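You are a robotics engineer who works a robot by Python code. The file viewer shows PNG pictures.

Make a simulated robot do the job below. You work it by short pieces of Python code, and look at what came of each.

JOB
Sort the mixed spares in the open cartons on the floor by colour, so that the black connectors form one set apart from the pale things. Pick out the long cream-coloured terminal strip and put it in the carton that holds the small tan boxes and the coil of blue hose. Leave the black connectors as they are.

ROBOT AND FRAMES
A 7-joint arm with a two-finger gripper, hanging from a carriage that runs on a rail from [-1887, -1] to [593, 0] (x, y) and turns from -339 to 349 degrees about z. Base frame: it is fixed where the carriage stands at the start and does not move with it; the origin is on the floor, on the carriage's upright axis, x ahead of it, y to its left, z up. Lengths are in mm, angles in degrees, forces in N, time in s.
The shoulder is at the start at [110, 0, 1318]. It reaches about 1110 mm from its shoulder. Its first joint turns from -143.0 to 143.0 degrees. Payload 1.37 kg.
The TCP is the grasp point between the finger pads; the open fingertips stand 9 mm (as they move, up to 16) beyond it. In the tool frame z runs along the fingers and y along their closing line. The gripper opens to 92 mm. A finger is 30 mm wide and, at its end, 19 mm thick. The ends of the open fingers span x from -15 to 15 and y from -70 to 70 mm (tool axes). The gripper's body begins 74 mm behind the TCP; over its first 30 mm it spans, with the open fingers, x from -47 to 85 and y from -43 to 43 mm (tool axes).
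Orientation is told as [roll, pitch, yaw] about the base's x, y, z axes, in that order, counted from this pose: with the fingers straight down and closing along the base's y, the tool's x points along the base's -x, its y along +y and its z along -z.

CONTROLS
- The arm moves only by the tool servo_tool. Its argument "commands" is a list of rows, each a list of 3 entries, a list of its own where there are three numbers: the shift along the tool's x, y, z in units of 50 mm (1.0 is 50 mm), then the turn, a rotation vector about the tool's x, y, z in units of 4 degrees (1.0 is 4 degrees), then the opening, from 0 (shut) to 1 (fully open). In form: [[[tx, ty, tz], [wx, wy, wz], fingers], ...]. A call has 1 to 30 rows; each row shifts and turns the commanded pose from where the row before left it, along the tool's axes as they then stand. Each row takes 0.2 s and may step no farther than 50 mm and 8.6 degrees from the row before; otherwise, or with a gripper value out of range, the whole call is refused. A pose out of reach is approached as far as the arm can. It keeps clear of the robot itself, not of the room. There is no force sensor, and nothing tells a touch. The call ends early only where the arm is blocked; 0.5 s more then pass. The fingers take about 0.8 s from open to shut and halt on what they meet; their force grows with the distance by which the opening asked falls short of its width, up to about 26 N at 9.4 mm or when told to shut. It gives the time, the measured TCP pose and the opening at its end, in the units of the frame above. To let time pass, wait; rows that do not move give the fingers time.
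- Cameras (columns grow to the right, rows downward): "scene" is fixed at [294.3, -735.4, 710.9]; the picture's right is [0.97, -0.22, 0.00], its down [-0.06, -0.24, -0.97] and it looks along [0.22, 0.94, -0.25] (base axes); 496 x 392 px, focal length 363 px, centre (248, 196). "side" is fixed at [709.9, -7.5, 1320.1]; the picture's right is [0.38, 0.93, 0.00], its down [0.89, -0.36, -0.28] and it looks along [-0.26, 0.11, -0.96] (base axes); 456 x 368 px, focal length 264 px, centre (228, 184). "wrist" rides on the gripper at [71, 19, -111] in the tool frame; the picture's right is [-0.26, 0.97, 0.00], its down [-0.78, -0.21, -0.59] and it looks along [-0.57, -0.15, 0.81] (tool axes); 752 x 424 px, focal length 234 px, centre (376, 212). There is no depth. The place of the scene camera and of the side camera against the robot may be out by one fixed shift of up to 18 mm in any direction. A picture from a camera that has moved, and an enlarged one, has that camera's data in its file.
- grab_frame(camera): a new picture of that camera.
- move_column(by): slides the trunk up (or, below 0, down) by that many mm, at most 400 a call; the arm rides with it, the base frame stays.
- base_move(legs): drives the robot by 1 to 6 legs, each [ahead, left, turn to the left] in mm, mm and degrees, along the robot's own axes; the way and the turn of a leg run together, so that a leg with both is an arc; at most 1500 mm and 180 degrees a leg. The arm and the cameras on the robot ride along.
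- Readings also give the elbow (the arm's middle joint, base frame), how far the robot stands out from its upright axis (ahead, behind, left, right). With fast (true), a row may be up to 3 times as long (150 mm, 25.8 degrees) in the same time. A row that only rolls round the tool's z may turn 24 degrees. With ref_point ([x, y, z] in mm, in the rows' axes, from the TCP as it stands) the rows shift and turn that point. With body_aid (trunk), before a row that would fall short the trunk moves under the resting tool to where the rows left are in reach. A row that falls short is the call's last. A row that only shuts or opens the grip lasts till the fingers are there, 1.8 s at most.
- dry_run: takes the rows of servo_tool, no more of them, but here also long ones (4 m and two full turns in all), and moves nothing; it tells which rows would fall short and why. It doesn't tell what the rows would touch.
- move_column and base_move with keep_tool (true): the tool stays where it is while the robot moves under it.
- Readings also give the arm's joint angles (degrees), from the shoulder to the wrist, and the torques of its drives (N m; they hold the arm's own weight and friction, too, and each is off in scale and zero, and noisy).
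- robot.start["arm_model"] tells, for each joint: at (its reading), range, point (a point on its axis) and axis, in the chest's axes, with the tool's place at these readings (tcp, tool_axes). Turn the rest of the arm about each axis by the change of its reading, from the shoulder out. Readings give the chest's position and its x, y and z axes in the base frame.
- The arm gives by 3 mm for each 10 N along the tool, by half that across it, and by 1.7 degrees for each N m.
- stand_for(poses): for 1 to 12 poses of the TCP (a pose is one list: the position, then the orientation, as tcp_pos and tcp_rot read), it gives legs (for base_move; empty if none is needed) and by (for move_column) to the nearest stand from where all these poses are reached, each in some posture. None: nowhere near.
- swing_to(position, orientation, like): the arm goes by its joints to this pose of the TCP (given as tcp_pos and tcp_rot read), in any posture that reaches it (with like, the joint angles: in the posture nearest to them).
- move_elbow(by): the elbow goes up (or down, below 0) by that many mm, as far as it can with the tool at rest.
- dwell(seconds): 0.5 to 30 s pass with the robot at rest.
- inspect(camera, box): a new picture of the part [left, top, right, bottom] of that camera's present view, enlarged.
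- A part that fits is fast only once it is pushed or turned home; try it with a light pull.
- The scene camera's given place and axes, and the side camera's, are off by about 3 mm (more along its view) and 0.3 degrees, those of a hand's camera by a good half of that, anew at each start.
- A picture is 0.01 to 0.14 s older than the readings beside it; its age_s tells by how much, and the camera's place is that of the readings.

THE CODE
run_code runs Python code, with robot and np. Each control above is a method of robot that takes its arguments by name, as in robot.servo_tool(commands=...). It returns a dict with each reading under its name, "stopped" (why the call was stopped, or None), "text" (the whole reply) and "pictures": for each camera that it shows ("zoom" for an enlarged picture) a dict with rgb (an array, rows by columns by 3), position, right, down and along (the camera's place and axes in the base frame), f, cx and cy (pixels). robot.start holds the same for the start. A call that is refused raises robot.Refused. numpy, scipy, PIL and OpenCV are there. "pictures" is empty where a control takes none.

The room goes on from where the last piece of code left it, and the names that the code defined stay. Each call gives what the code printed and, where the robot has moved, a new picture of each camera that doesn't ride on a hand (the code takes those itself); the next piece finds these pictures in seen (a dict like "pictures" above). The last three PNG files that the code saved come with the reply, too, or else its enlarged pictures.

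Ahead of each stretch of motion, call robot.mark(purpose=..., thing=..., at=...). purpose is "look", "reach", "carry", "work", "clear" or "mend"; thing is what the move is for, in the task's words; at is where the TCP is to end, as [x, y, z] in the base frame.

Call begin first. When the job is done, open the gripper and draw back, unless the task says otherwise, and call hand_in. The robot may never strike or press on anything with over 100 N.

Request:
begin()

```text
The code runs in /workdir/runs/start0.
time_s: 0.0
tcp_pos: [544.4, -191.9, 605.3]
tcp_rot: [0.0, 0.0, 0.0]
grip_width: 92.0
joint angles: [-0.1, 4.3, 25.3, 22.2, 50.3, -34.0, -0.8]
joint torques: [-0.16, 12.5, 5.85, 1.42, -0.1, -0.22, -0.3]
elbow: [314.9, -191.0, 873.3]
trunk travel left (down, up): [-150.0, 431.0]
robot x, y, heading: [-0.7, 3.4, -0.1]
stands out: [598.0, 140.0, 122.0, 265.0]
chest position: [-0.9, -0.1, 1232.8]
chest axes: [[1.0, 0.0, 0.0], [0.0, 1.0, 0.0], [0.0, 0.0, 1.0]]
at 0 s; pictures: scene, side
```

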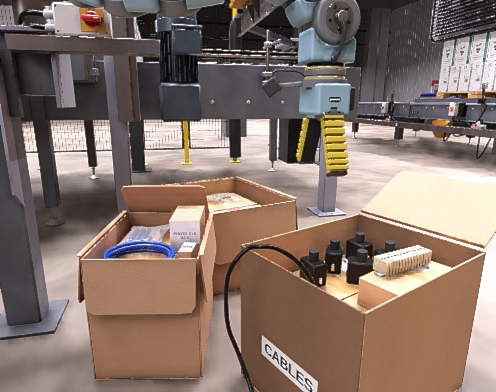

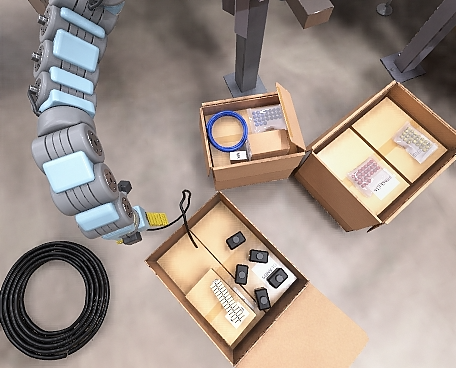

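```python
from PIL import Image
import json
print({k:(v if k not in('pictures','text') else None) for k,v in robot.start.items()})
for k,p in robot.start['pictures'].items():
    print(k,{a:b for a,b in p.items() if a!='rgb'})
def save(p,name,scale=1):
    im=Image.fromarray(np.asarray(p['rgb']).astype(np.uint8))
    if scale!=1: im=im.resize((int(im.width*scale),int(im.height*scale)),Image.LANCZOS)
    im.save(name)
Z={}
def zoom(cam,box,name):
    r=robot.inspect(camera=cam,box=box)
    p=r['pictures']['zoom']; Z[name]=p
    save(p,name+'.png')
    print(name,p['rgb'].shape,{a:b for a,b in p.items() if a!='rgb'})
    return p
zoom('side',[170,230,300,350],'a1')
zoom('scene',[290,210,490,330],'a2')
zoom('side',[190,75,320,200],'a3')
```

```text
{'stopped': None, 'text': None, 'time_s': 0.0, 'tcp_pos': [544.4, -191.9, 605.3], 'tcp_rot': [0.0, 0.0, 0.0], 'grip_width': 92.0, 'joint angles': [-0.1, 4.3, 25.3, 22.2, 50.3, -34.0, -0.8], 'joint torques': [-0.16, 12.5, 5.85, 1.42, -0.1, -0.22, -0.3], 'elbow': [314.9, -191.0, 873.3], 'trunk travel left (down, up)': [-150.0, 431.0], 'robot x, y, heading': [-0.7, 3.4, -0.1], 'stands out': [598.0, 140.0, 122.0, 265.0], 'chest position': [-0.9, -0.1, 1232.8], 'chest axes': [[1.0, 0.0, 0.0], [0.0, 1.0, 0.0], [0.0, 0.0, 1.0]], 'pictures': None, 'arm_model': {'at': [-0.06, 4.28, 25.26, 22.23, 50.33, -34.05, -0.78], 'range': [[-141.0, 141.0], [-24.0, 37.0], [-36.0, 36.0], [-17.0, 37.0], [-164.0, 164.0], [-39.0, 39.0], [-172.0, 172.0]], 'point': [[110.0, 0.0, 85.0], [125.2, 0.0, -135.4], [154.1, -29.0, -262.0], [316.3, -188.6, -360.0], [382.9, -189.5, -345.7], [543.9, -191.7, -414.8], [543.9, -191.7, -474.8]], 'axis': [[0.0, 0.0, -1.0], [0.0033, -3.0, 0.0], [-1.9501, -0.0021, -0.4442], [-0.6828, -2.5443, 3.0101], [0.9775, -0.0133, 0.2105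], [-0.0409, -2.9997, 0.0004], [0.0001, -0.0001, -1.0]], 'slides': [False, False, False, False, False, False, False], 'tcp': [543.9, -191.7, -627.8], 'tool_axes': [[-1.0, -0.0001, -0.0001], [-0.0001, 1.0, -0.0001], [0.0001, -0.0001, -1.0]]}}
scene {'position': array([ 294.3, -735.4,  710.9]), 'right': array([ 0.9746, -0.2239,  0.    ]), 'down': array([-0.056 , -0.2436, -0.9683]), 'along': array([ 0.2168,  0.9437, -0.2499]), 'f': 363.2, 'cx': 248.0, 'cy': 196.0, 'age_s': 0.046}
wrist {'position': array([ 474. , -173. ,  716.2]), 'right': array([ 2.620e-01,  9.651e-01, -9.000e-04]), 'down': array([ 0.7801, -0.2112,  0.5888]), 'along': array([ 0.5681, -0.155 , -0.8082]), 'f': 233.9, 'cx': 376.0, 'cy': 212.0, 'age_s': 0.026}
side {'position': array([ 709.9,   -7.5, 1320.1]), 'right': array([0.379 , 0.9254, 0.    ]), 'down': array([ 0.8872, -0.3633, -0.2844]), 'along': array([-0.2632,  0.1078, -0.9587]), 'f': 263.7, 'cx': 228.0, 'cy': 184.0, 'age_s': 0.081}
a1 (368, 456, 3) {'position': array([ 709.9,   -7.5, 1320.1]), 'right': array([0.379 , 0.9254, 0.    ]), 'down': array([ 0.8872, -0.3633, -0.2844]), 'along': array([-0.2632,  0.1078, -0.9587]), 'f': 808.7, 'cx': 206.5, 'cy': -141.1, 'age_s': 0.081}
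a2 (392, 496, 3) {'position': array([ 294.3, -735.4,  710.9]), 'right': array([ 0.9746, -0.2239,  0.    ]), 'down': array([-0.056 , -0.2436, -0.9683]), 'along': array([ 0.2168,  0.9437, -0.2499]), 'f': 900.8, 'cx': -104.2, 'cy': 12.5, 'age_s': 0.046}
a3 (368, 456, 3) {'position': array([ 709.9,   -7.5, 1320.1]), 'right': array([0.379 , 0.9254, 0.    ]), 'down': array([ 0.8872, -0.3633, -0.2844]), 'along': array([-0.2632,  0.1078, -0.9587]), 'f': 776.3, 'cx': 148.5, 'cy': 320.9, 'age_s': 0.081}
at 0 s; pictures: a1.png, a2.png, a3.png
```

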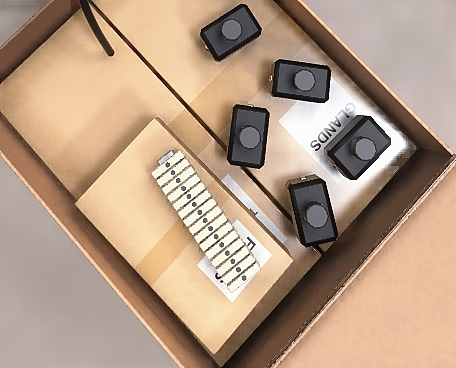

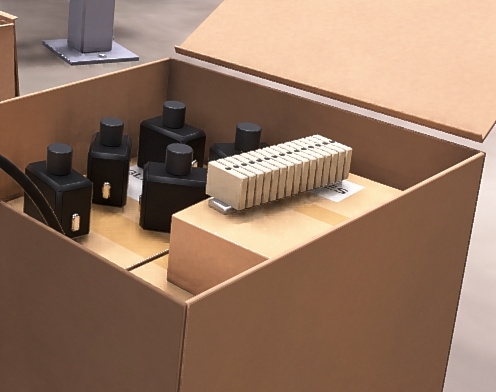

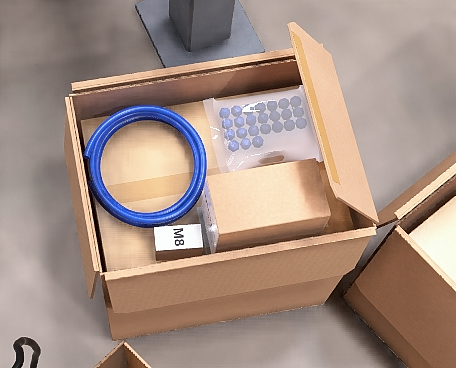

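```python
zoom('scene',[70,170,230,296],'a4')
r=robot.grab_frame(camera='wrist'); Z['w0']=r['pictures']['wrist']; save(Z['w0'],'w0.png',2)
zoom('scene',[360,235,443,300],'a5')
```

```text
a4 (392, 496, 3) {'position': array([ 294.3, -735.4,  710.9]), 'right': array([ 0.9746, -0.2239,  0.    ]), 'down': array([-0.056 , -0.2436, -0.9683]), 'along': array([ 0.2168,  0.9437, -0.2499]), 'f': 1126.0, 'cx': 551.8, 'cy': 81.3, 'age_s': 0.046}
a5 (392, 496, 3) {'position': array([ 294.3, -735.4,  710.9]), 'right': array([ 0.9746, -0.2239,  0.    ]), 'down': array([-0.056 , -0.2436, -0.9683]), 'along': array([ 0.2168,  0.9437, -0.2499]), 'f': 2170.7, 'cx': -669.3, 'cy': -231.3, 'age_s': 0.046}
at 0 s; pictures: a4.png, w0.png, a5.png
```

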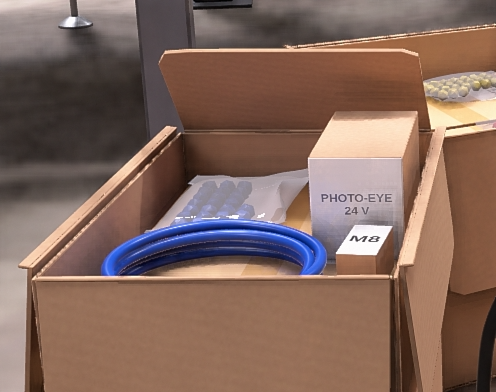

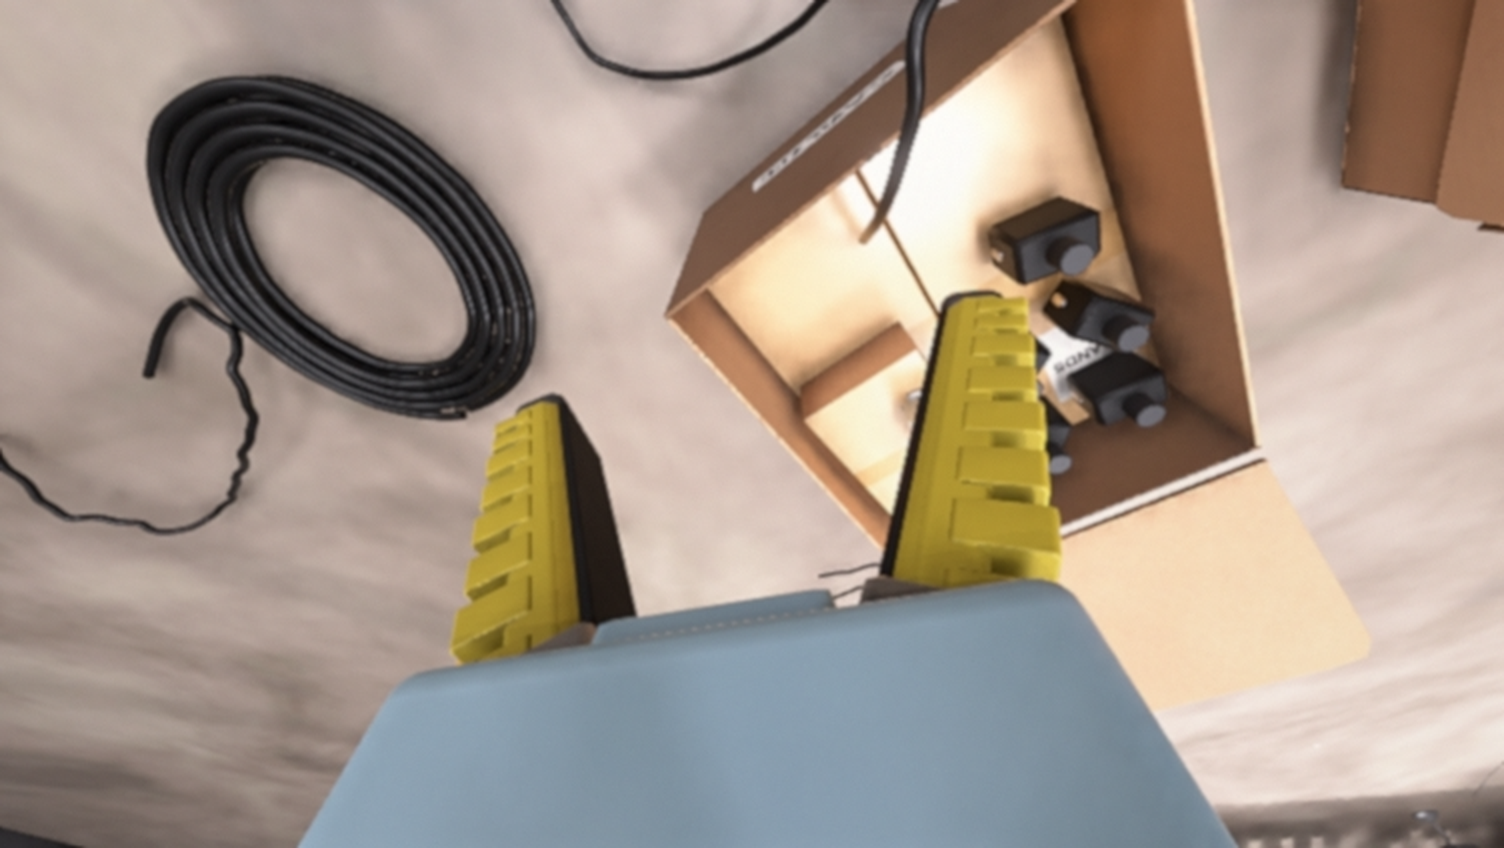

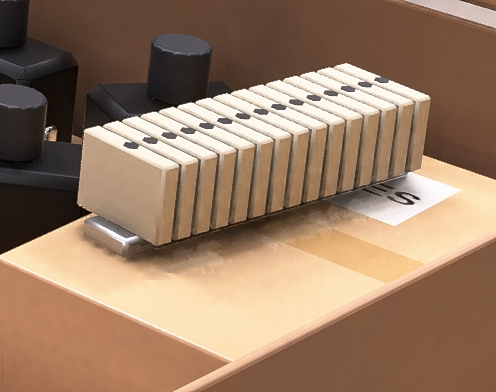

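```python
zoom('side',[192,268,268,329],'a6')
zoom('side',[196,85,306,174],'a7')
for n in ['a5','a6','a7']: save(Z[n],n+'x.png',2)
```

```text
a6 (368, 456, 3) {'position': array([ 709.9,   -7.5, 1320.1]), 'right': array([0.379 , 0.9254, 0.    ]), 'down': array([ 0.8872, -0.3633, -0.2844]), 'along': array([-0.2632,  0.1078, -0.9587]), 'f': 1582.2, 'cx': 216.0, 'cy': -503.0, 'age_s': 0.081}
a7 (368, 456, 3) {'position': array([ 709.9,   -7.5, 1320.1]), 'right': array([0.379 , 0.9254, 0.    ]), 'down': array([ 0.8872, -0.3633, -0.2844]), 'along': array([-0.2632,  0.1078, -0.9587]), 'f': 1090.4, 'cx': 132.9, 'cy': 409.3, 'age_s': 0.081}
at 0 s; pictures: a5x.png, a6x.png, a7x.png
```

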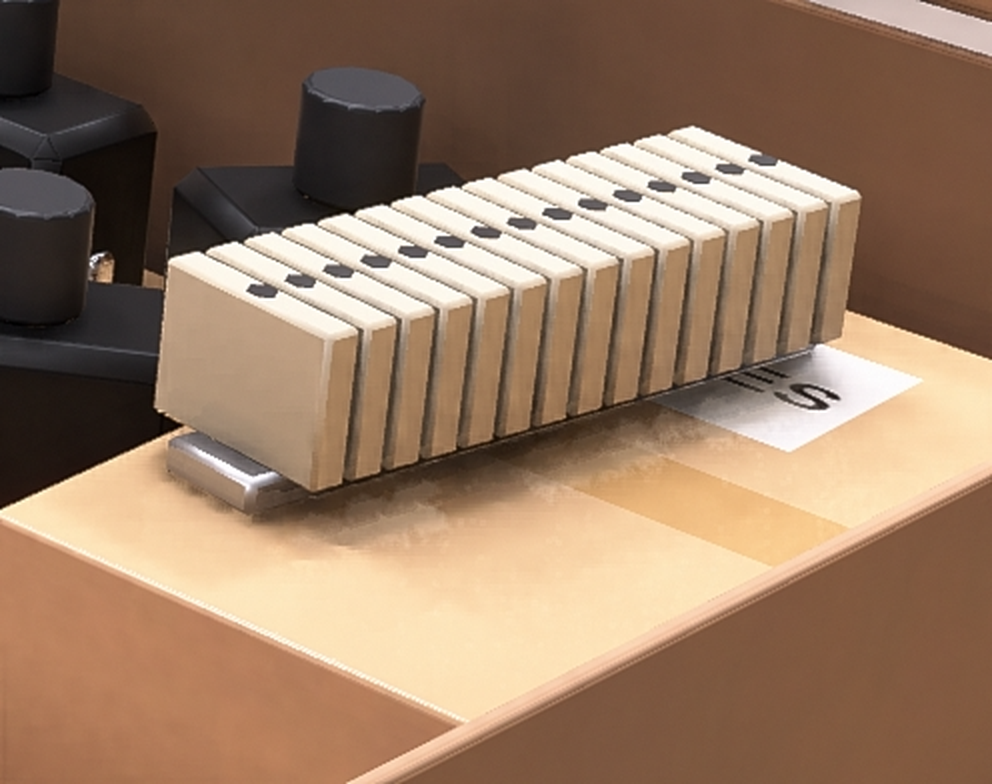

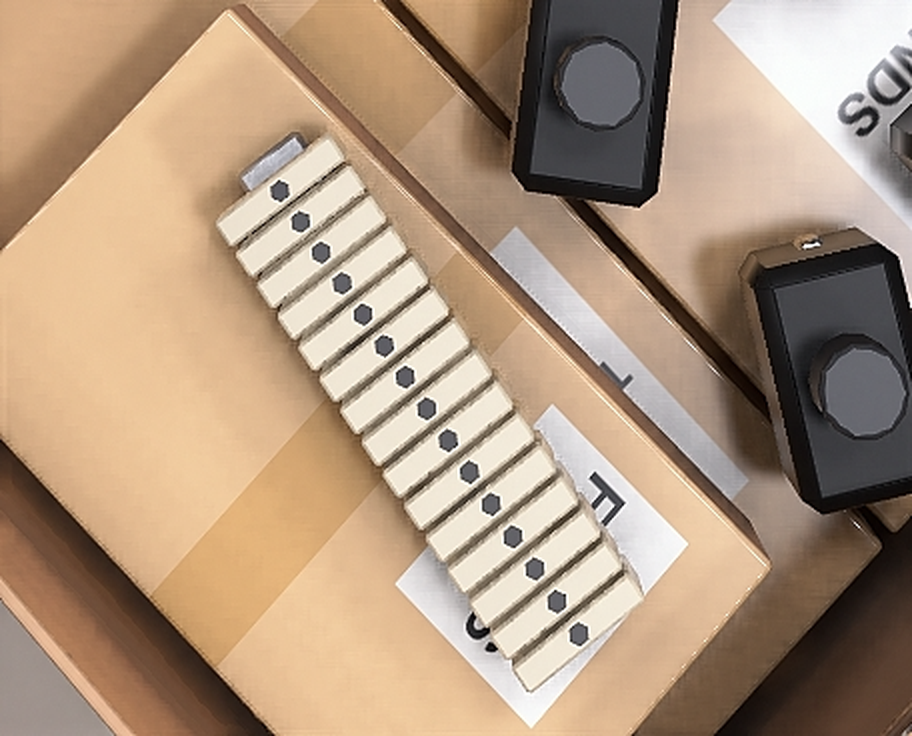

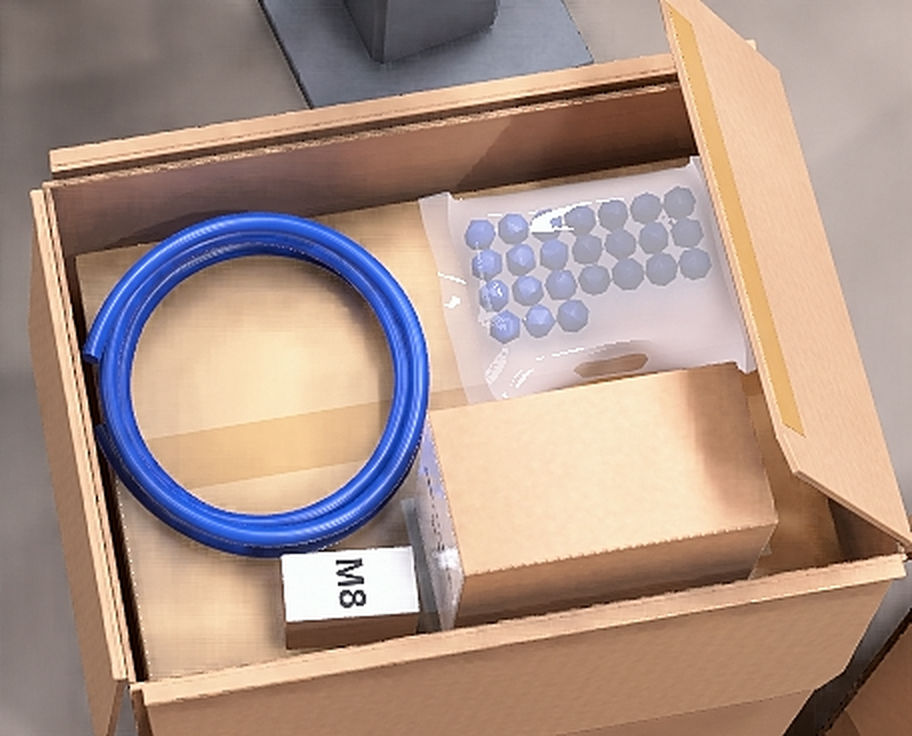

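```python
def ray(p,u,v):
    d=np.array(p['along'])+np.array(p['right'])*(u-p['cx'])/p['f']+np.array(p['down'])*(v-p['cy'])/p['f']
    return np.array(p['position'],float),d/np.linalg.norm(d)
def tri(*obs):
    A=np.zeros((3,3));b=np.zeros(3);R=[]
    for p,u,v in obs:
        o,d=ray(p,u,v);M=np.eye(3)-np.outer(d,d);A+=M;b+=M@o;R.append((o,M))
    x=np.linalg.solve(A,b)
    return x,[round(float(np.linalg.norm(M@(x-o))),1) for o,M in R]
def onz(p,u,v,z):
    o,d=ray(p,u,v);return o+d*(z-o[2])/d[2]
def proj(p,x):
    d=np.array(x,float)-p['position'];z=d@p['along']
    return np.array([p['cx']+p['f']*(d@p['right'])/z,p['cy']+p['f']*(d@p['down'])/z])
np.set_printoptions(precision=1,suppress=True)
def T(name,a,b):
    x,e=tri((Z[a[0]],a[1],a[2]),(Z[b[0]],b[1],b[2]));print(name,x,e);return x
h=0.5
s0=T('dot first',('a5',262*h,291*h),('a6',280*h,190*h))
s1=T('dot last',('a5',764*h,160*h),('a6',579*h,634*h))
print(s1-s0,np.linalg.norm(s1-s0),np.degrees(np.arctan2(*(s1-s0)[[1,0]])),(s0+s1)/2)
T('c near first',('a5',335*h,338*h),('a6',217*h,222*h))
T('c far first',('a5',170*h,260*h),('a6',333*h,135*h))
T('c near last',('a5',860*h,192*h),('a6',530*h,692*h))
T('c far last',('a5',694*h,126*h),('a6',644*h,598*h))
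T('box corner',('a5',0,514*h),('a6',230*h,10*h))
T('label',('a5',790*h,451*h),('a6',396*h,583*h))
T('label',('a5',922*h,379*h),('a6',532*h,728*h))
T('rail',('a5',247*h,484*h),('a6',241*h,177*h))
T('rail',('a5',168*h,443*h),('a6',294*h,132*h))
print('target')
T('pe top front left',('a4',308,157),('a7',428*h,412*h))
T('pe top front right',('a4',403,158),('a7',463*h,572*h))
T('pe top back left',('a4',335,111),('a7',735*h,363*h))
T('pe top back right',('a4',417,111),('a7',777*h,523*h))
T('m8 fl',('a4',336,253),('a7',282*h,555*h))
T('m8 fr',('a4',377,255),('a7',286*h,621*h))
T('m8 bl',('a4',354,225),('a7',413*h,547*h))
T('m8 br',('a4',393,226),('a7',419*h,611*h))
T('carton fl',('a4',34,278),('a7',45*h,186*h))
T('carton fr',('a4',392,277),('a7',133*h,683*h))
T('carton bl',('a4',181,131),('a7',690*h,85*h))
T('carton br',('a4',434,131),('a7',903*h,556*h))
T('flap tl',('a4',165,51),('a7',662*h,0*h))
T('flap tr',('a4',405,49),('a7',795*h,472*h))
```

```text
dot first [755.9 -72.  371.8] [2.3, 2.3]
dot last [891.2 -38.  371.8] [2.8, 2.8]
[135.3  34.1  -0. ] 139.5204889995938 14.133195627366282 [823.6 -55.  371.8]
c near first [757.6 -91.8 371.2] [1.7, 1.7]
c far first [748.3 -53.1 370.6] [2.1, 2.1]
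c near last [899.3 -55.7 371.5] [2.9, 2.9]
c far last [890.  -18.3 371.4] [2.7, 2.7]
box corner [705.9 -70.5 331.1] [1.9, 1.9]
label [867.5 -82.3 331.9] [2.6, 2.6]
label [915.7 -60.6 331.8] [3.1, 3.1]
rail [749.6 -83.3 338.6] [2.8, 2.8]
rail [744.2 -64.7 338.5] [2.4, 2.4]
target
pe top front left [298.2 242.9 394.1] [2.1, 2.1]
pe top front right [379.7 225.4 393.3] [0.9, 0.9]
pe top back left [328.7 387.7 393.9] [3.0, 3.0]
pe top back right [410.2 370.  393.8] [3.0, 3.0]
m8 fl [316.1 162.  334.4] [1.7, 1.7]
m8 fr [349.1 150.6 334.3] [1.4, 1.4]
m8 bl [335.3 223.5 333.6] [2.5, 2.5]
m8 br [368.4 212.5 334.2] [1.8, 1.8]
carton fl [ 89.3 124.9 350.8] [1.9, 1.9]
carton fr [355.5  69.4 349.3] [2.1, 2.1]
carton bl [170.  445.5 367.1] [0.9, 0.9]
carton br [434.9 435.9 351.1] [3.2, 3.2]
flap tl [169.2 411.4 457.8] [5.9, 5.9]
flap tr [405.4 363.9 457.8] [9.4, 9.4]
at 0 s; pictures: none, as the robot has not moved
```

```python
zoom('scene',[105,200,188,266],'b1')
zoom('side',[238,85,314,146],'b2')
zoom('side',[196,100,272,161],'b3')
for n in ['b1','b2','b3']: save(Z[n],n+'x.png',2)
```

```text
b1 (392, 496, 3) {'position': array([ 294.3, -735.4,  710.9]), 'right': array([ 1. , -0.2,  0. ]), 'down': array([-0.1, -0.2, -1. ]), 'along': array([ 0.2,  0.9, -0.2]), 'f': 2157.4, 'cx': 850.8, 'cy': -23.8, 'age_s': 0.046}
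b2 (368, 456, 3) {'position': array([ 709.9,   -7.5, 1320.1]), 'right': array([0.4, 0.9, 0. ]), 'down': array([ 0.9, -0.4, -0.3]), 'along': array([-0.3,  0.1, -1. ]), 'f': 1582.2, 'cx': -60.0, 'cy': 595.0, 'age_s': 0.081}
b3 (368, 456, 3) {'position': array([ 709.9,   -7.5, 1320.1]), 'right': array([0.4, 0.9, 0. ]), 'down': array([ 0.9, -0.4, -0.3]), 'along': array([-0.3,  0.1, -1. ]), 'f': 1582.2, 'cx': 192.0, 'cy': 505.0, 'age_s': 0.081}
at 0 s; pictures: b1x.png, b2x.png, b3x.png
```

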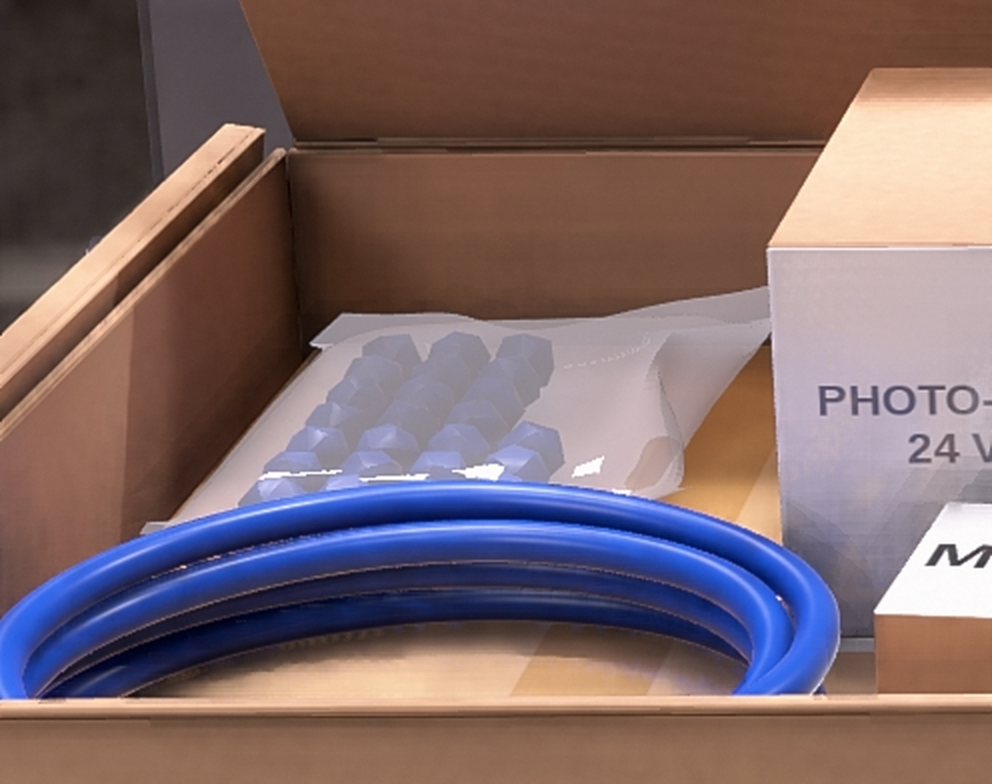

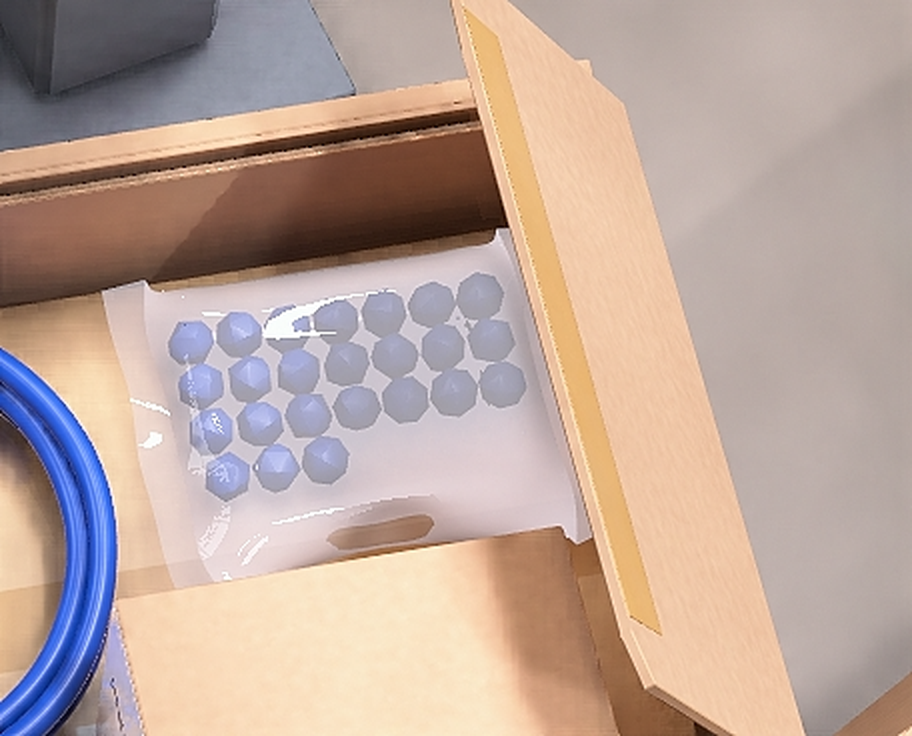

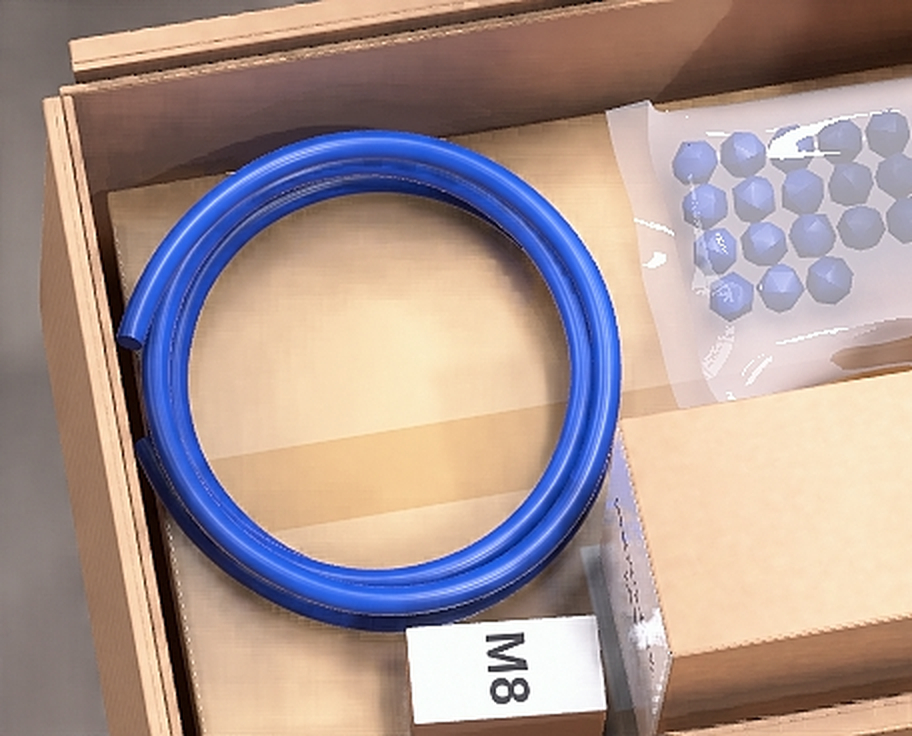

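```python
O=np.array([89.3,124.9,0]);ang=np.radians(-11.8)
U=np.array([np.cos(ang),np.sin(ang),0]);V=np.array([-np.sin(ang),np.cos(ang),0])
def cf(x): return np.array([(x-O)@U,(x-O)@V,x[2]])
def TC(name,a,b):
    x,e=tri((Z[a[0]],a[1],a[2]),(Z[b[0]],b[1],b[2]));print(name,x,cf(x),e);return x
TC('ball r1 last',('b1',391*h,357*h),('b2',480*h,295*h))
TC('ball r2 last',('b1',458*h,357*h),('b2',491*h,340*h))
TC('ball r3 last',('b1',524*h,357*h),('b2',503*h,385*h))
TC('ball r4 last',('b1',532*h,448*h),('b2',325*h,460*h))
TC('bag bl',('b1',341*h,314*h),('b2',497*h,229*h))
TC('bag fl',('b1',145*h,524*h),('b2',103*h,291*h))
TC('pe bottom fl',('b1',781*h,640*h),('b3',581*h,548*h))
TC('flap tl',('a4',162,56),('b2',452*h,0*h))
TC('flap tr',('a4',403,49),('b2',622*h,632*h))
TC('flap tr2',('a4',419,55),('b2',648*h,690*h))
for z in [280,290,300]:
    print(z,'floor corner',cf(onz(Z['b3'],108*h,192*h,z)),cf(onz(Z['b3'],480*h,132*h,z)), 'scene back',cf(onz(Z['b1'],765*h,346*h,z)), 'pe',cf(onz(Z['b1'],781*h,640*h,z)))
for z in [320,330,340]:
    P=[cf(onz(Z['b3'],u*h,v*h,z)) for u,v in [(370,147),(607,370),(390,600),(160,390)]]
    print(z,P)
    print('  scene',[cf(onz(Z['b1'],u*h,v*h,z)) for u,v in [(440,492),(820,630),(10,660)]])
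for u,v in [(103,291),(497,229),(585,540),(175,585)]: print(cf(onz(Z['b2'],u*h,v*h,298)))
```

```text
ball r1 last [196.  439.4 304.9] [ 40.1 329.7 304.9] [2.4, 2.4]
ball r2 last [214.2 435.2 304.9] [ 58.8 329.3 304.9] [2.6, 2.6]
ball r3 last [232.1 431.5 304.6] [ 77.1 329.3 304.6] [2.9, 2.9]
ball r4 last [236.1 358.9 305. ] [ 95.8 259.  305. ] [2.4, 2.4]
bag bl [181.  451.8 315.2] [ 22.9 338.7 315.2] [0.5, 0.5]
bag fl [146.1 310.4 311.2] [ 17.7 193.2 311.2] [2.0, 2.0]
pe bottom fl [296.1 236.6 297.5] [179.6 151.7 297.5] [2.1, 2.1]
flap tl [165.4 413.3 452.7] [ 15.5 297.9 452.7] [5.5, 5.5]
flap tr [395.9 360.3 461.9] [251.9 293.1 461.9] [1.5, 1.5]
flap tr2 [412.5 362.7 454.2] [267.7 298.8 454.2] [2.2, 2.2]
280 floor corner [  1.   10.2 280. ] [  1.2 150.8 280. ] scene back [124.  409.6 280. ] pe [168.9 193.9 280. ]
290 floor corner [  7.   10.1 290. ] [  7.3 149.4 290. ] scene back [129.9 381.5 290. ] pe [173.7 170.8 290. ]
300 floor corner [ 13.1   9.9 300. ] [ 13.4 147.9 300. ] scene back [135.8 353.4 300. ] pe [178.5 147.7 300. ]
320 [array([ 24.4, 105. , 320. ]), array([126.8, 170.7, 320. ]), array([199. ,  79.9, 320. ]), array([106. ,  15.3, 320. ])]
  scene [array([ 88.2, 193. , 320. ]), array([195.9, 107. , 320. ]), array([ 19.3,  94. , 320. ])]
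330 [array([ 30.5, 103.9, 330. ]), array([131.9, 169. , 330. ]), array([203.4,  79.1, 330. ]), array([111.3,  15.1, 330. ])]
  scene [array([ 95.6, 167.6, 330. ]), array([200.5,  83.8, 330. ]), array([ 28.5,  71.1, 330. ])]
340 [array([ 36.6, 102.8, 340. ]), array([136.9, 167.2, 340. ]), array([207.7,  78.3, 340. ]), array([116.5,  14.9, 340. ])]
  scene [array([102.9, 142.2, 340. ]), array([205.1,  60.6, 340. ]), array([ 37.6,  48.2, 340. ])]
[ 12.  195.8 298. ]
[ 12.9 344.5 298. ]
[143.2 345.4 298. ]
[133.9 197.  298. ]
at 0 s; pictures: none, as the robot has not moved
```

```python
zoom('side',[190,0,400,170],'c1')
zoom('scene',[0,0,300,237],'c2')
zoom('scene',[280,95,380,185],'c3')
for n in ['c1','c2','c3']: save(Z[n],n+'x.png',2)
```

```text
c1 (368, 456, 3) {'position': array([ 709.9,   -7.5, 1320.1]), 'right': array([0.4, 0.9, 0. ]), 'down': array([ 0.9, -0.4, -0.3]), 'along': array([-0.3,  0.1, -1. ]), 'f': 570.8, 'cx': 83.0, 'cy': 398.3, 'age_s': 0.081}
c2 (392, 496, 3) {'position': array([ 294.3, -735.4,  710.9]), 'right': array([ 1. , -0.2,  0. ]), 'down': array([-0.1, -0.2, -1. ]), 'along': array([ 0.2,  0.9, -0.2]), 'f': 600.6, 'cx': 410.0, 'cy': 324.1, 'age_s': 0.046}
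c3 (392, 496, 3) {'position': array([ 294.3, -735.4,  710.9]), 'right': array([ 1. , -0.2,  0. ]), 'down': array([-0.1, -0.2, -1. ]), 'along': array([ 0.2,  0.9, -0.2]), 'f': 1582.1, 'cx': -109.2, 'cy': 439.9, 'age_s': 0.046}
at 0 s; pictures: c1x.png, c2x.png, c3x.png
```

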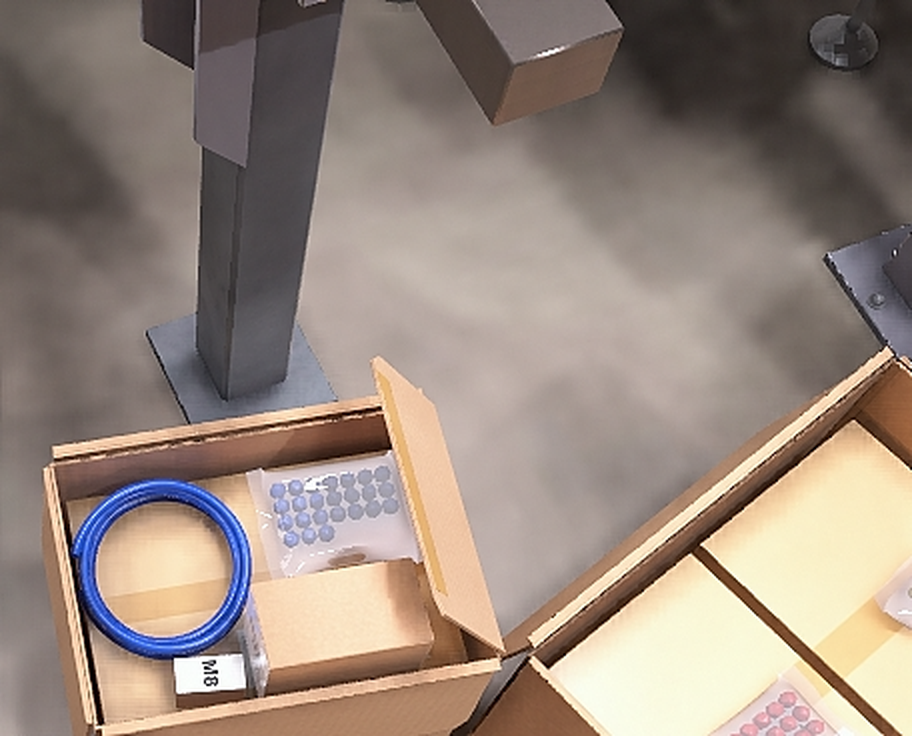

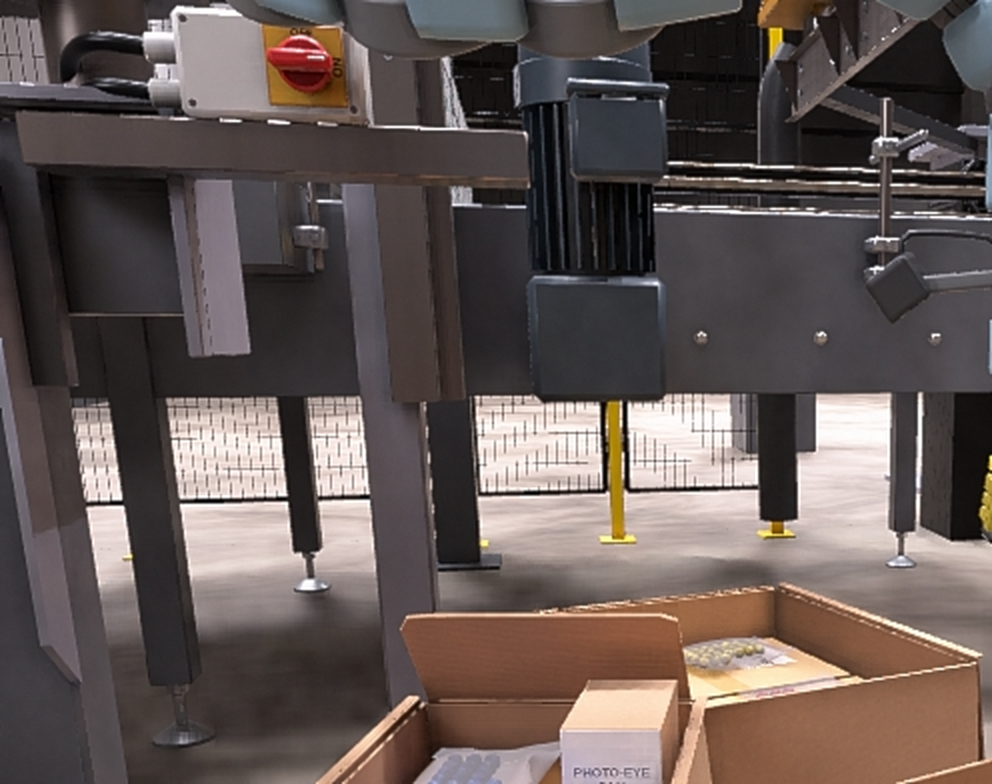

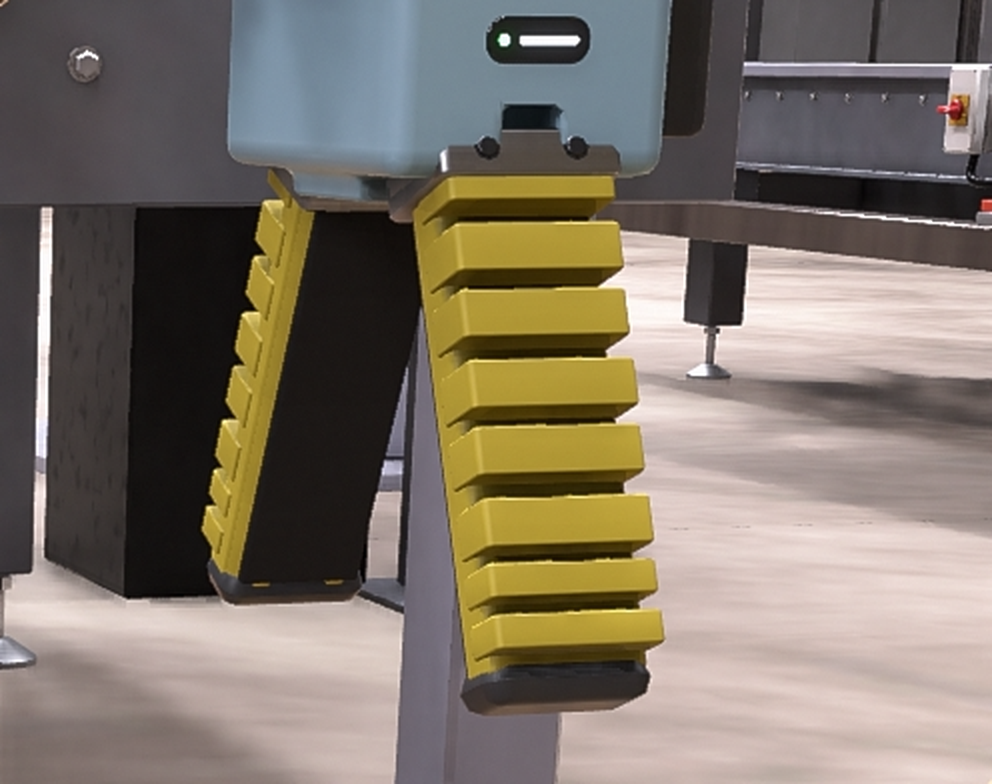

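```python
TC('beam top near',('c2',527*h,132*h),('c1',513*h,66*h))
TC('beam bot near',('c2',528*h,188*h),('c1',497*h,124*h))
TC('post cleat',('c2',78*h,683*h),('c1',246*h,166*h))
print('post foot',onz(Z['c1'],228*h,400*h,10),onz(Z['c1'],285*h,382*h,10),onz(Z['c1'],196*h,350*h,10))
# fingertips
for y in(-1,1):
  for x in(-15,15):
    print(y,x,proj(Z['c3'],[544.4+x,-191.9+y*55,605.3-9])*2)
# connectors tops
conn={}
for n,a,b in [('A',(60,148),(231,29)),('B',(112,121),(304,80)),('C',(175,105),(364,148)),('D',(180,149),(250,136)),('E',(249,127),(317,215))]:
    conn[n]=T(n,('a2',*a),('a1',*b))
    print('   wrist',proj(Z['w0'],conn[n])*2)
zoom('wrist',[470,80,640,250],'w0z'); save(Z['w0z'],'w0zx.png',2)
zoom('side',[100,175,190,255],'c4'); save(Z['c4'],'c4x.png',2)
```

```text
beam top near [297.9 349.8 874. ] [158.2 262.8 874. ] [0.7, 0.7]
beam bot near [294.8 355.7 832.6] [153.9 268.  832.6] [1.1, 1.1]
post cleat [-117.8  416.3  411.3] [-262.4  242.9  411.3] [2.9, 2.9]
post foot [-129.3  425.6   10. ] [-126.2  507.4   10. ] [-218.2  416.5   10. ]
-1 -15 [482.5 755.7]
-1 15 [643.3 747.5]
1 -15 [248.7 644.1]
1 15 [386.1 638.3]
A [646.3  49.8 351.8] [1.9, 1.9]
   wrist [1092.6  257.7]
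B [731.1 105.8 352.1] [2.5, 2.5]
   wrist [1148.7  338.3]
C [824.7 138.1 351.2] [2.3, 2.3]
   wrist [1163.7  416.6]
D [764.6  23.8 350.4] [1.7, 1.7]
   wrist [1041.6  391.1]
E [868.1  60.3 350.8] [2.5, 2.5]
   wrist [1070.3  465.7]
w0z (424, 752, 3) {'position': array([ 474. , -173. ,  716.2]), 'right': array([ 0.3,  1. , -0. ]), 'down': array([ 0.8, -0.2,  0.6]), 'along': array([ 0.6, -0.2, -0.8]), 'f': 583.3, 'cx': -70.4, 'cy': 329.2, 'age_s': 0.026}
c4 (368, 456, 3) {'position': array([ 709.9,   -7.5, 1320.1]), 'right': array([0.4, 0.9, 0. ]), 'down': array([ 0.9, -0.4, -0.3]), 'along': array([-0.3,  0.1, -1. ]), 'f': 1213.0, 'cx': 609.8, 'cy': 41.4, 'age_s': 0.081}
at 0 s; pictures: w0zx.png, c4.png, c4x.png
```

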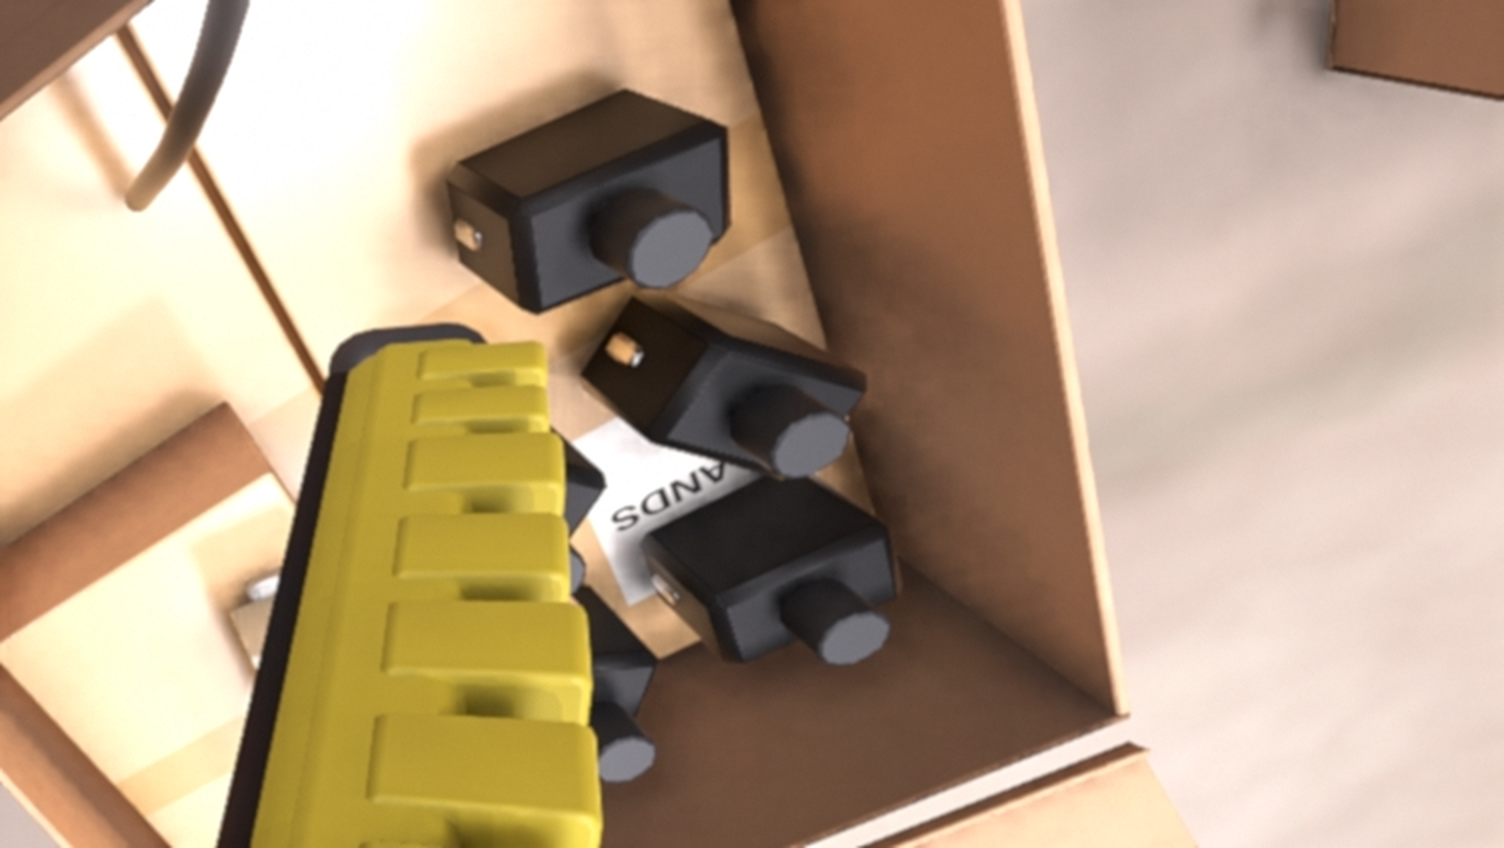

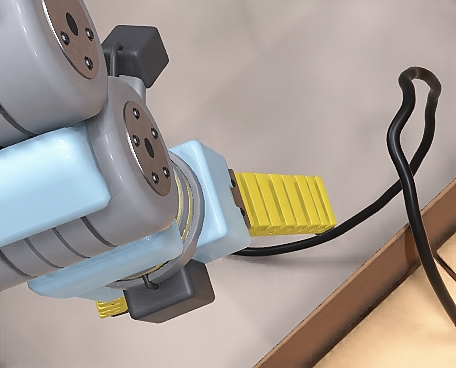

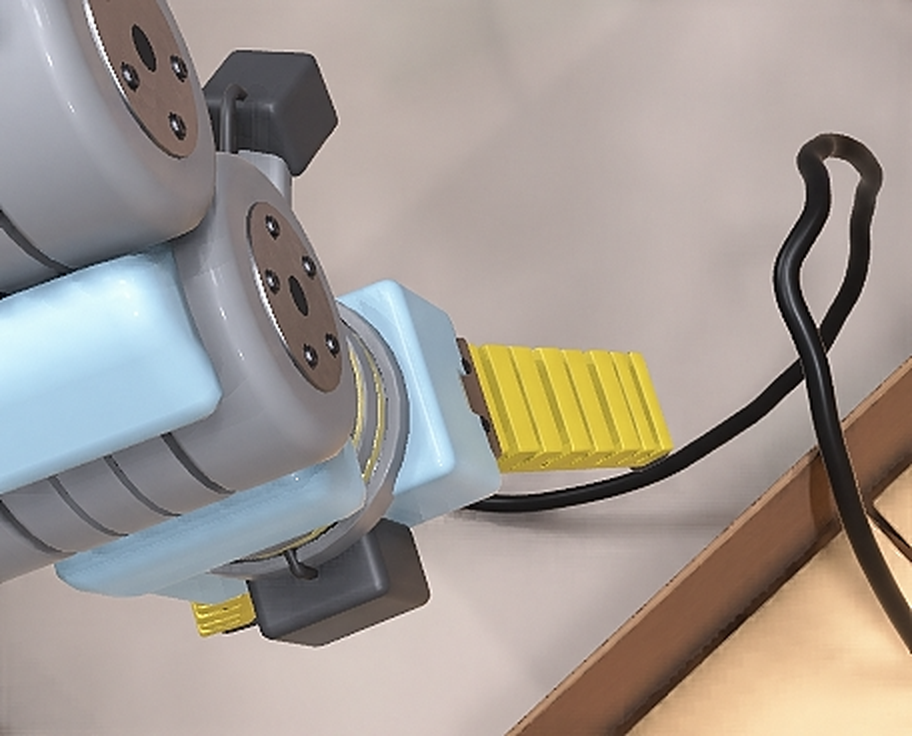

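```python
from scipy.optimize import least_squares
TC('hanger1',('c2',190*h,355*h),('c1',141*h,40*h))
TC('hanger2',('c2',200*h,357*h),('c1',141*h,40*h))
TC('hanger3',('c2',250*h,353*h),('c1',194*h,68*h))
zoom('side',[135,180,325,368],'d1'); zoom('scene',[230,195,496,392],'d2')
save(Z['d1'],'d1x.png',2);save(Z['d2'],'d2x.png',2)
obs=[(conn['A'],Z['w0z'],672*h,245*h),(conn['B'],Z['w0z'],812*h,444*h),(conn['C'],Z['w0z'],855*h,636*h),(conn['E'],Z['w0z'],625*h,758*h)]
for x,p,u,v in obs:
    o,d=ray(p,u,v); r=(x-o)-d*((x-o)@d); print(-r,d*100)
```

```text
hanger1 [ 39.4 252.9 706. ] [-75.  115.1 706. ] [10.0, 10.0]
hanger2 [ 44.1 252.2 706.5] [-70.3 115.4 706.5] [12.8, 12.8]
hanger3 [ 75.8 277.  706.4] [-44.3 146.1 706.4] [9.4, 9.4]
d1 (368, 456, 3) {'position': array([ 709.9,   -7.5, 1320.1]), 'right': array([0.4, 0.9, 0. ]), 'down': array([ 0.9, -0.4, -0.3]), 'along': array([-0.3,  0.1, -1. ]), 'f': 516.2, 'cx': 224.1, 'cy': 7.8, 'age_s': 0.081}
d2 (392, 496, 3) {'position': array([ 294.3, -735.4,  710.9]), 'right': array([ 1. , -0.2,  0. ]), 'down': array([-0.1, -0.2, -1. ]), 'along': array([ 0.2,  0.9, -0.2]), 'f': 677.3, 'cx': 33.6, 'cy': 26.5, 'age_s': 0.046}
[-0.3 -8.  -4.7] [ 37.4  46.7 -80.2]
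[ 0.4 -7.9 -5.5] [ 49.   51.5 -70.3]
[ 0.3 -7.1 -5.6] [ 59.1  51.2 -62.4]
[-0.1 -8.3 -5.1] [ 67.3  38.4 -63.3]
at 0 s; pictures: d2.png, d1x.png, d2x.png
```

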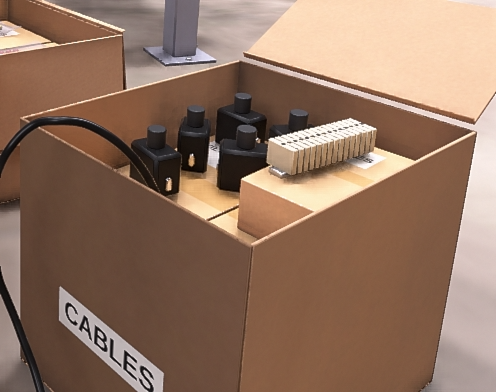

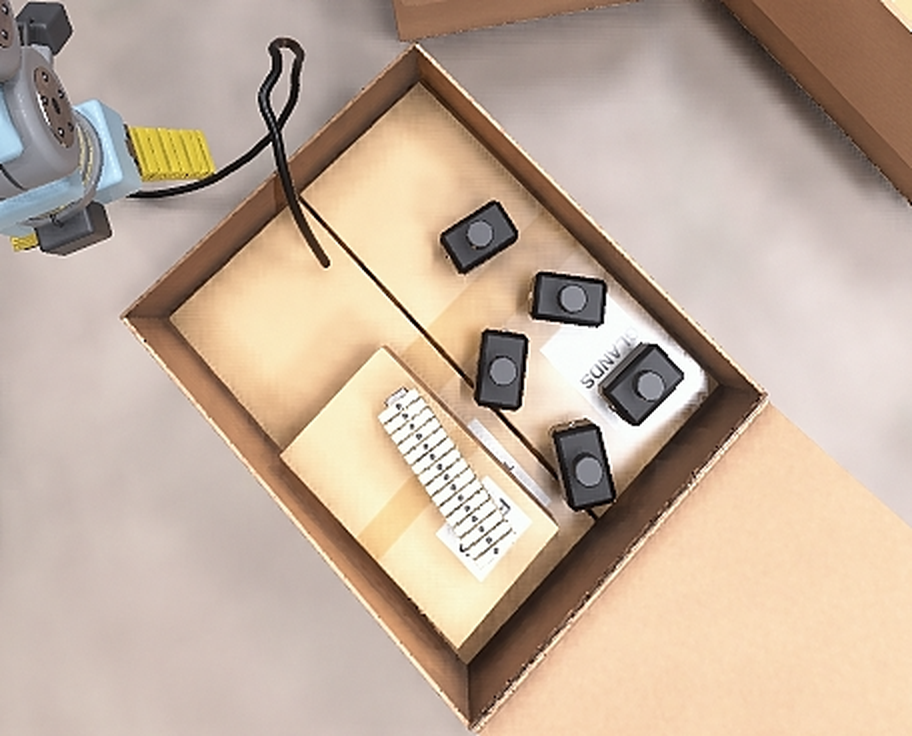

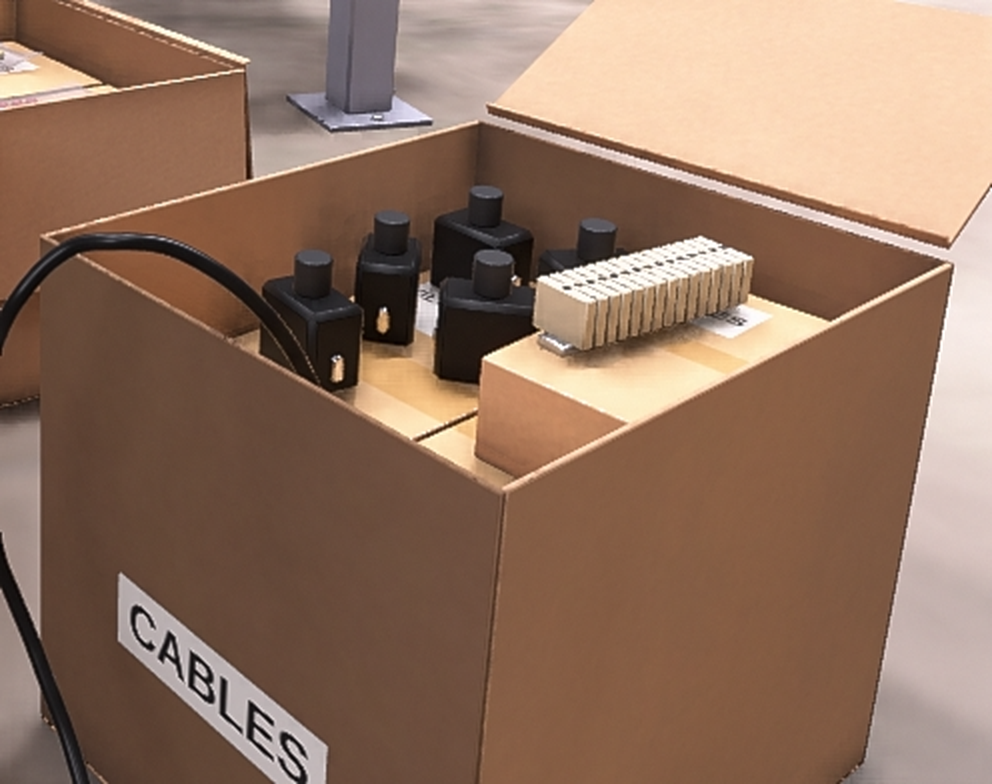

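```python
k1=T('near corner',('d2',505*h,490*h),('d1',122*h,317*h))
k2=T('left corner',('d2',42*h,237*h),('d1',416*h,44*h))
k3=T('far corner',('d2',478*h,121*h),('d1',767*h,396*h))
k4=T('right corner',('d2',952*h,263*h),('d1',473*h,731*h))
T('cable top',('d2',130*h,241*h),('d1',272*h,130*h))
obs2=obs+[(k1,Z['w0'],667*h,316*h),(k3,Z['w0z'],1128*h,714*h)]
def res(d):
    R=[]
    for x,p,u,v in obs2:
        o,dd=ray(p,u,v); y=x+d-o; R+=list(y-dd*(y@dd))
    return R
s=least_squares(res,[0,0,0]);print(s.x,np.round(s.fun,1))
# with the fingertips seen by the scene camera
def res2(d):
    R=res(d)
    for P,(u,v) in [([544.4,-191.9-55,605.3-9],(556,706)),([544.4,-191.9+55,605.3-9],(287,599))]:
        o,dd=ray(Z['c3'],u*h,v*h); y=np.array(P)-d-o; R+=list(y-dd*(y@dd))
    return R
s=least_squares(res2,[0,0,0]);print(s.x,np.round(s.fun,1))
print(robot.stand_for(poses=[[824,-63,348,0,0,14]])['text'])
print(robot.stand_for(poses=[[824,-63,348,0,0,14],[215,340,340,0,0,78]])['text'])
print(robot.stand_for(poses=[[824,-63,348,0,0,14],[824,-63,520,0,0,14],[215,300,520,0,0,78],[215,340,340,0,0,78]])['text'])
```

```text
near corner [ 597.3 -269.3  380.1] [0.9, 0.9]
left corner [463.1  60.5 378. ] [2.6, 2.6]
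far corner [866.  224.7 378.4] [4.5, 4.5]
right corner [1001.  -104.3  378.4] [3.5, 3.5]
cable top [491.1 -84.8 428.8] [12.6, 12.6]
[ 1.2 -6.7 -7. ] [ 0.3 -0.1  0.1 -0.2  0.2 -0.  -0.1 -0.4 -0.4 -0.6  0.6 -0.2  0.6 -0.5
  0.4 -0.1  0.2  0.2]
[ 1.4 -6.5 -7.3] [ 0.4 -0.1  0.1 -0.2  0.1 -0.  -0.  -0.4 -0.4 -0.6  0.6 -0.2  0.8 -0.3
  0.4 -0.1  0.2  0.1 -2.2  1.2  0.4  2.6 -1.1 -0.4]
legs: [[449.3, 0.3, 0.0]]
by: -100.0
legs: [[299.3, 0.2, 0.0]]
by: -100.0
legs: [[299.3, 0.2, 0.0]]
by: -100.0
at 0 s; pictures: scene, side
```

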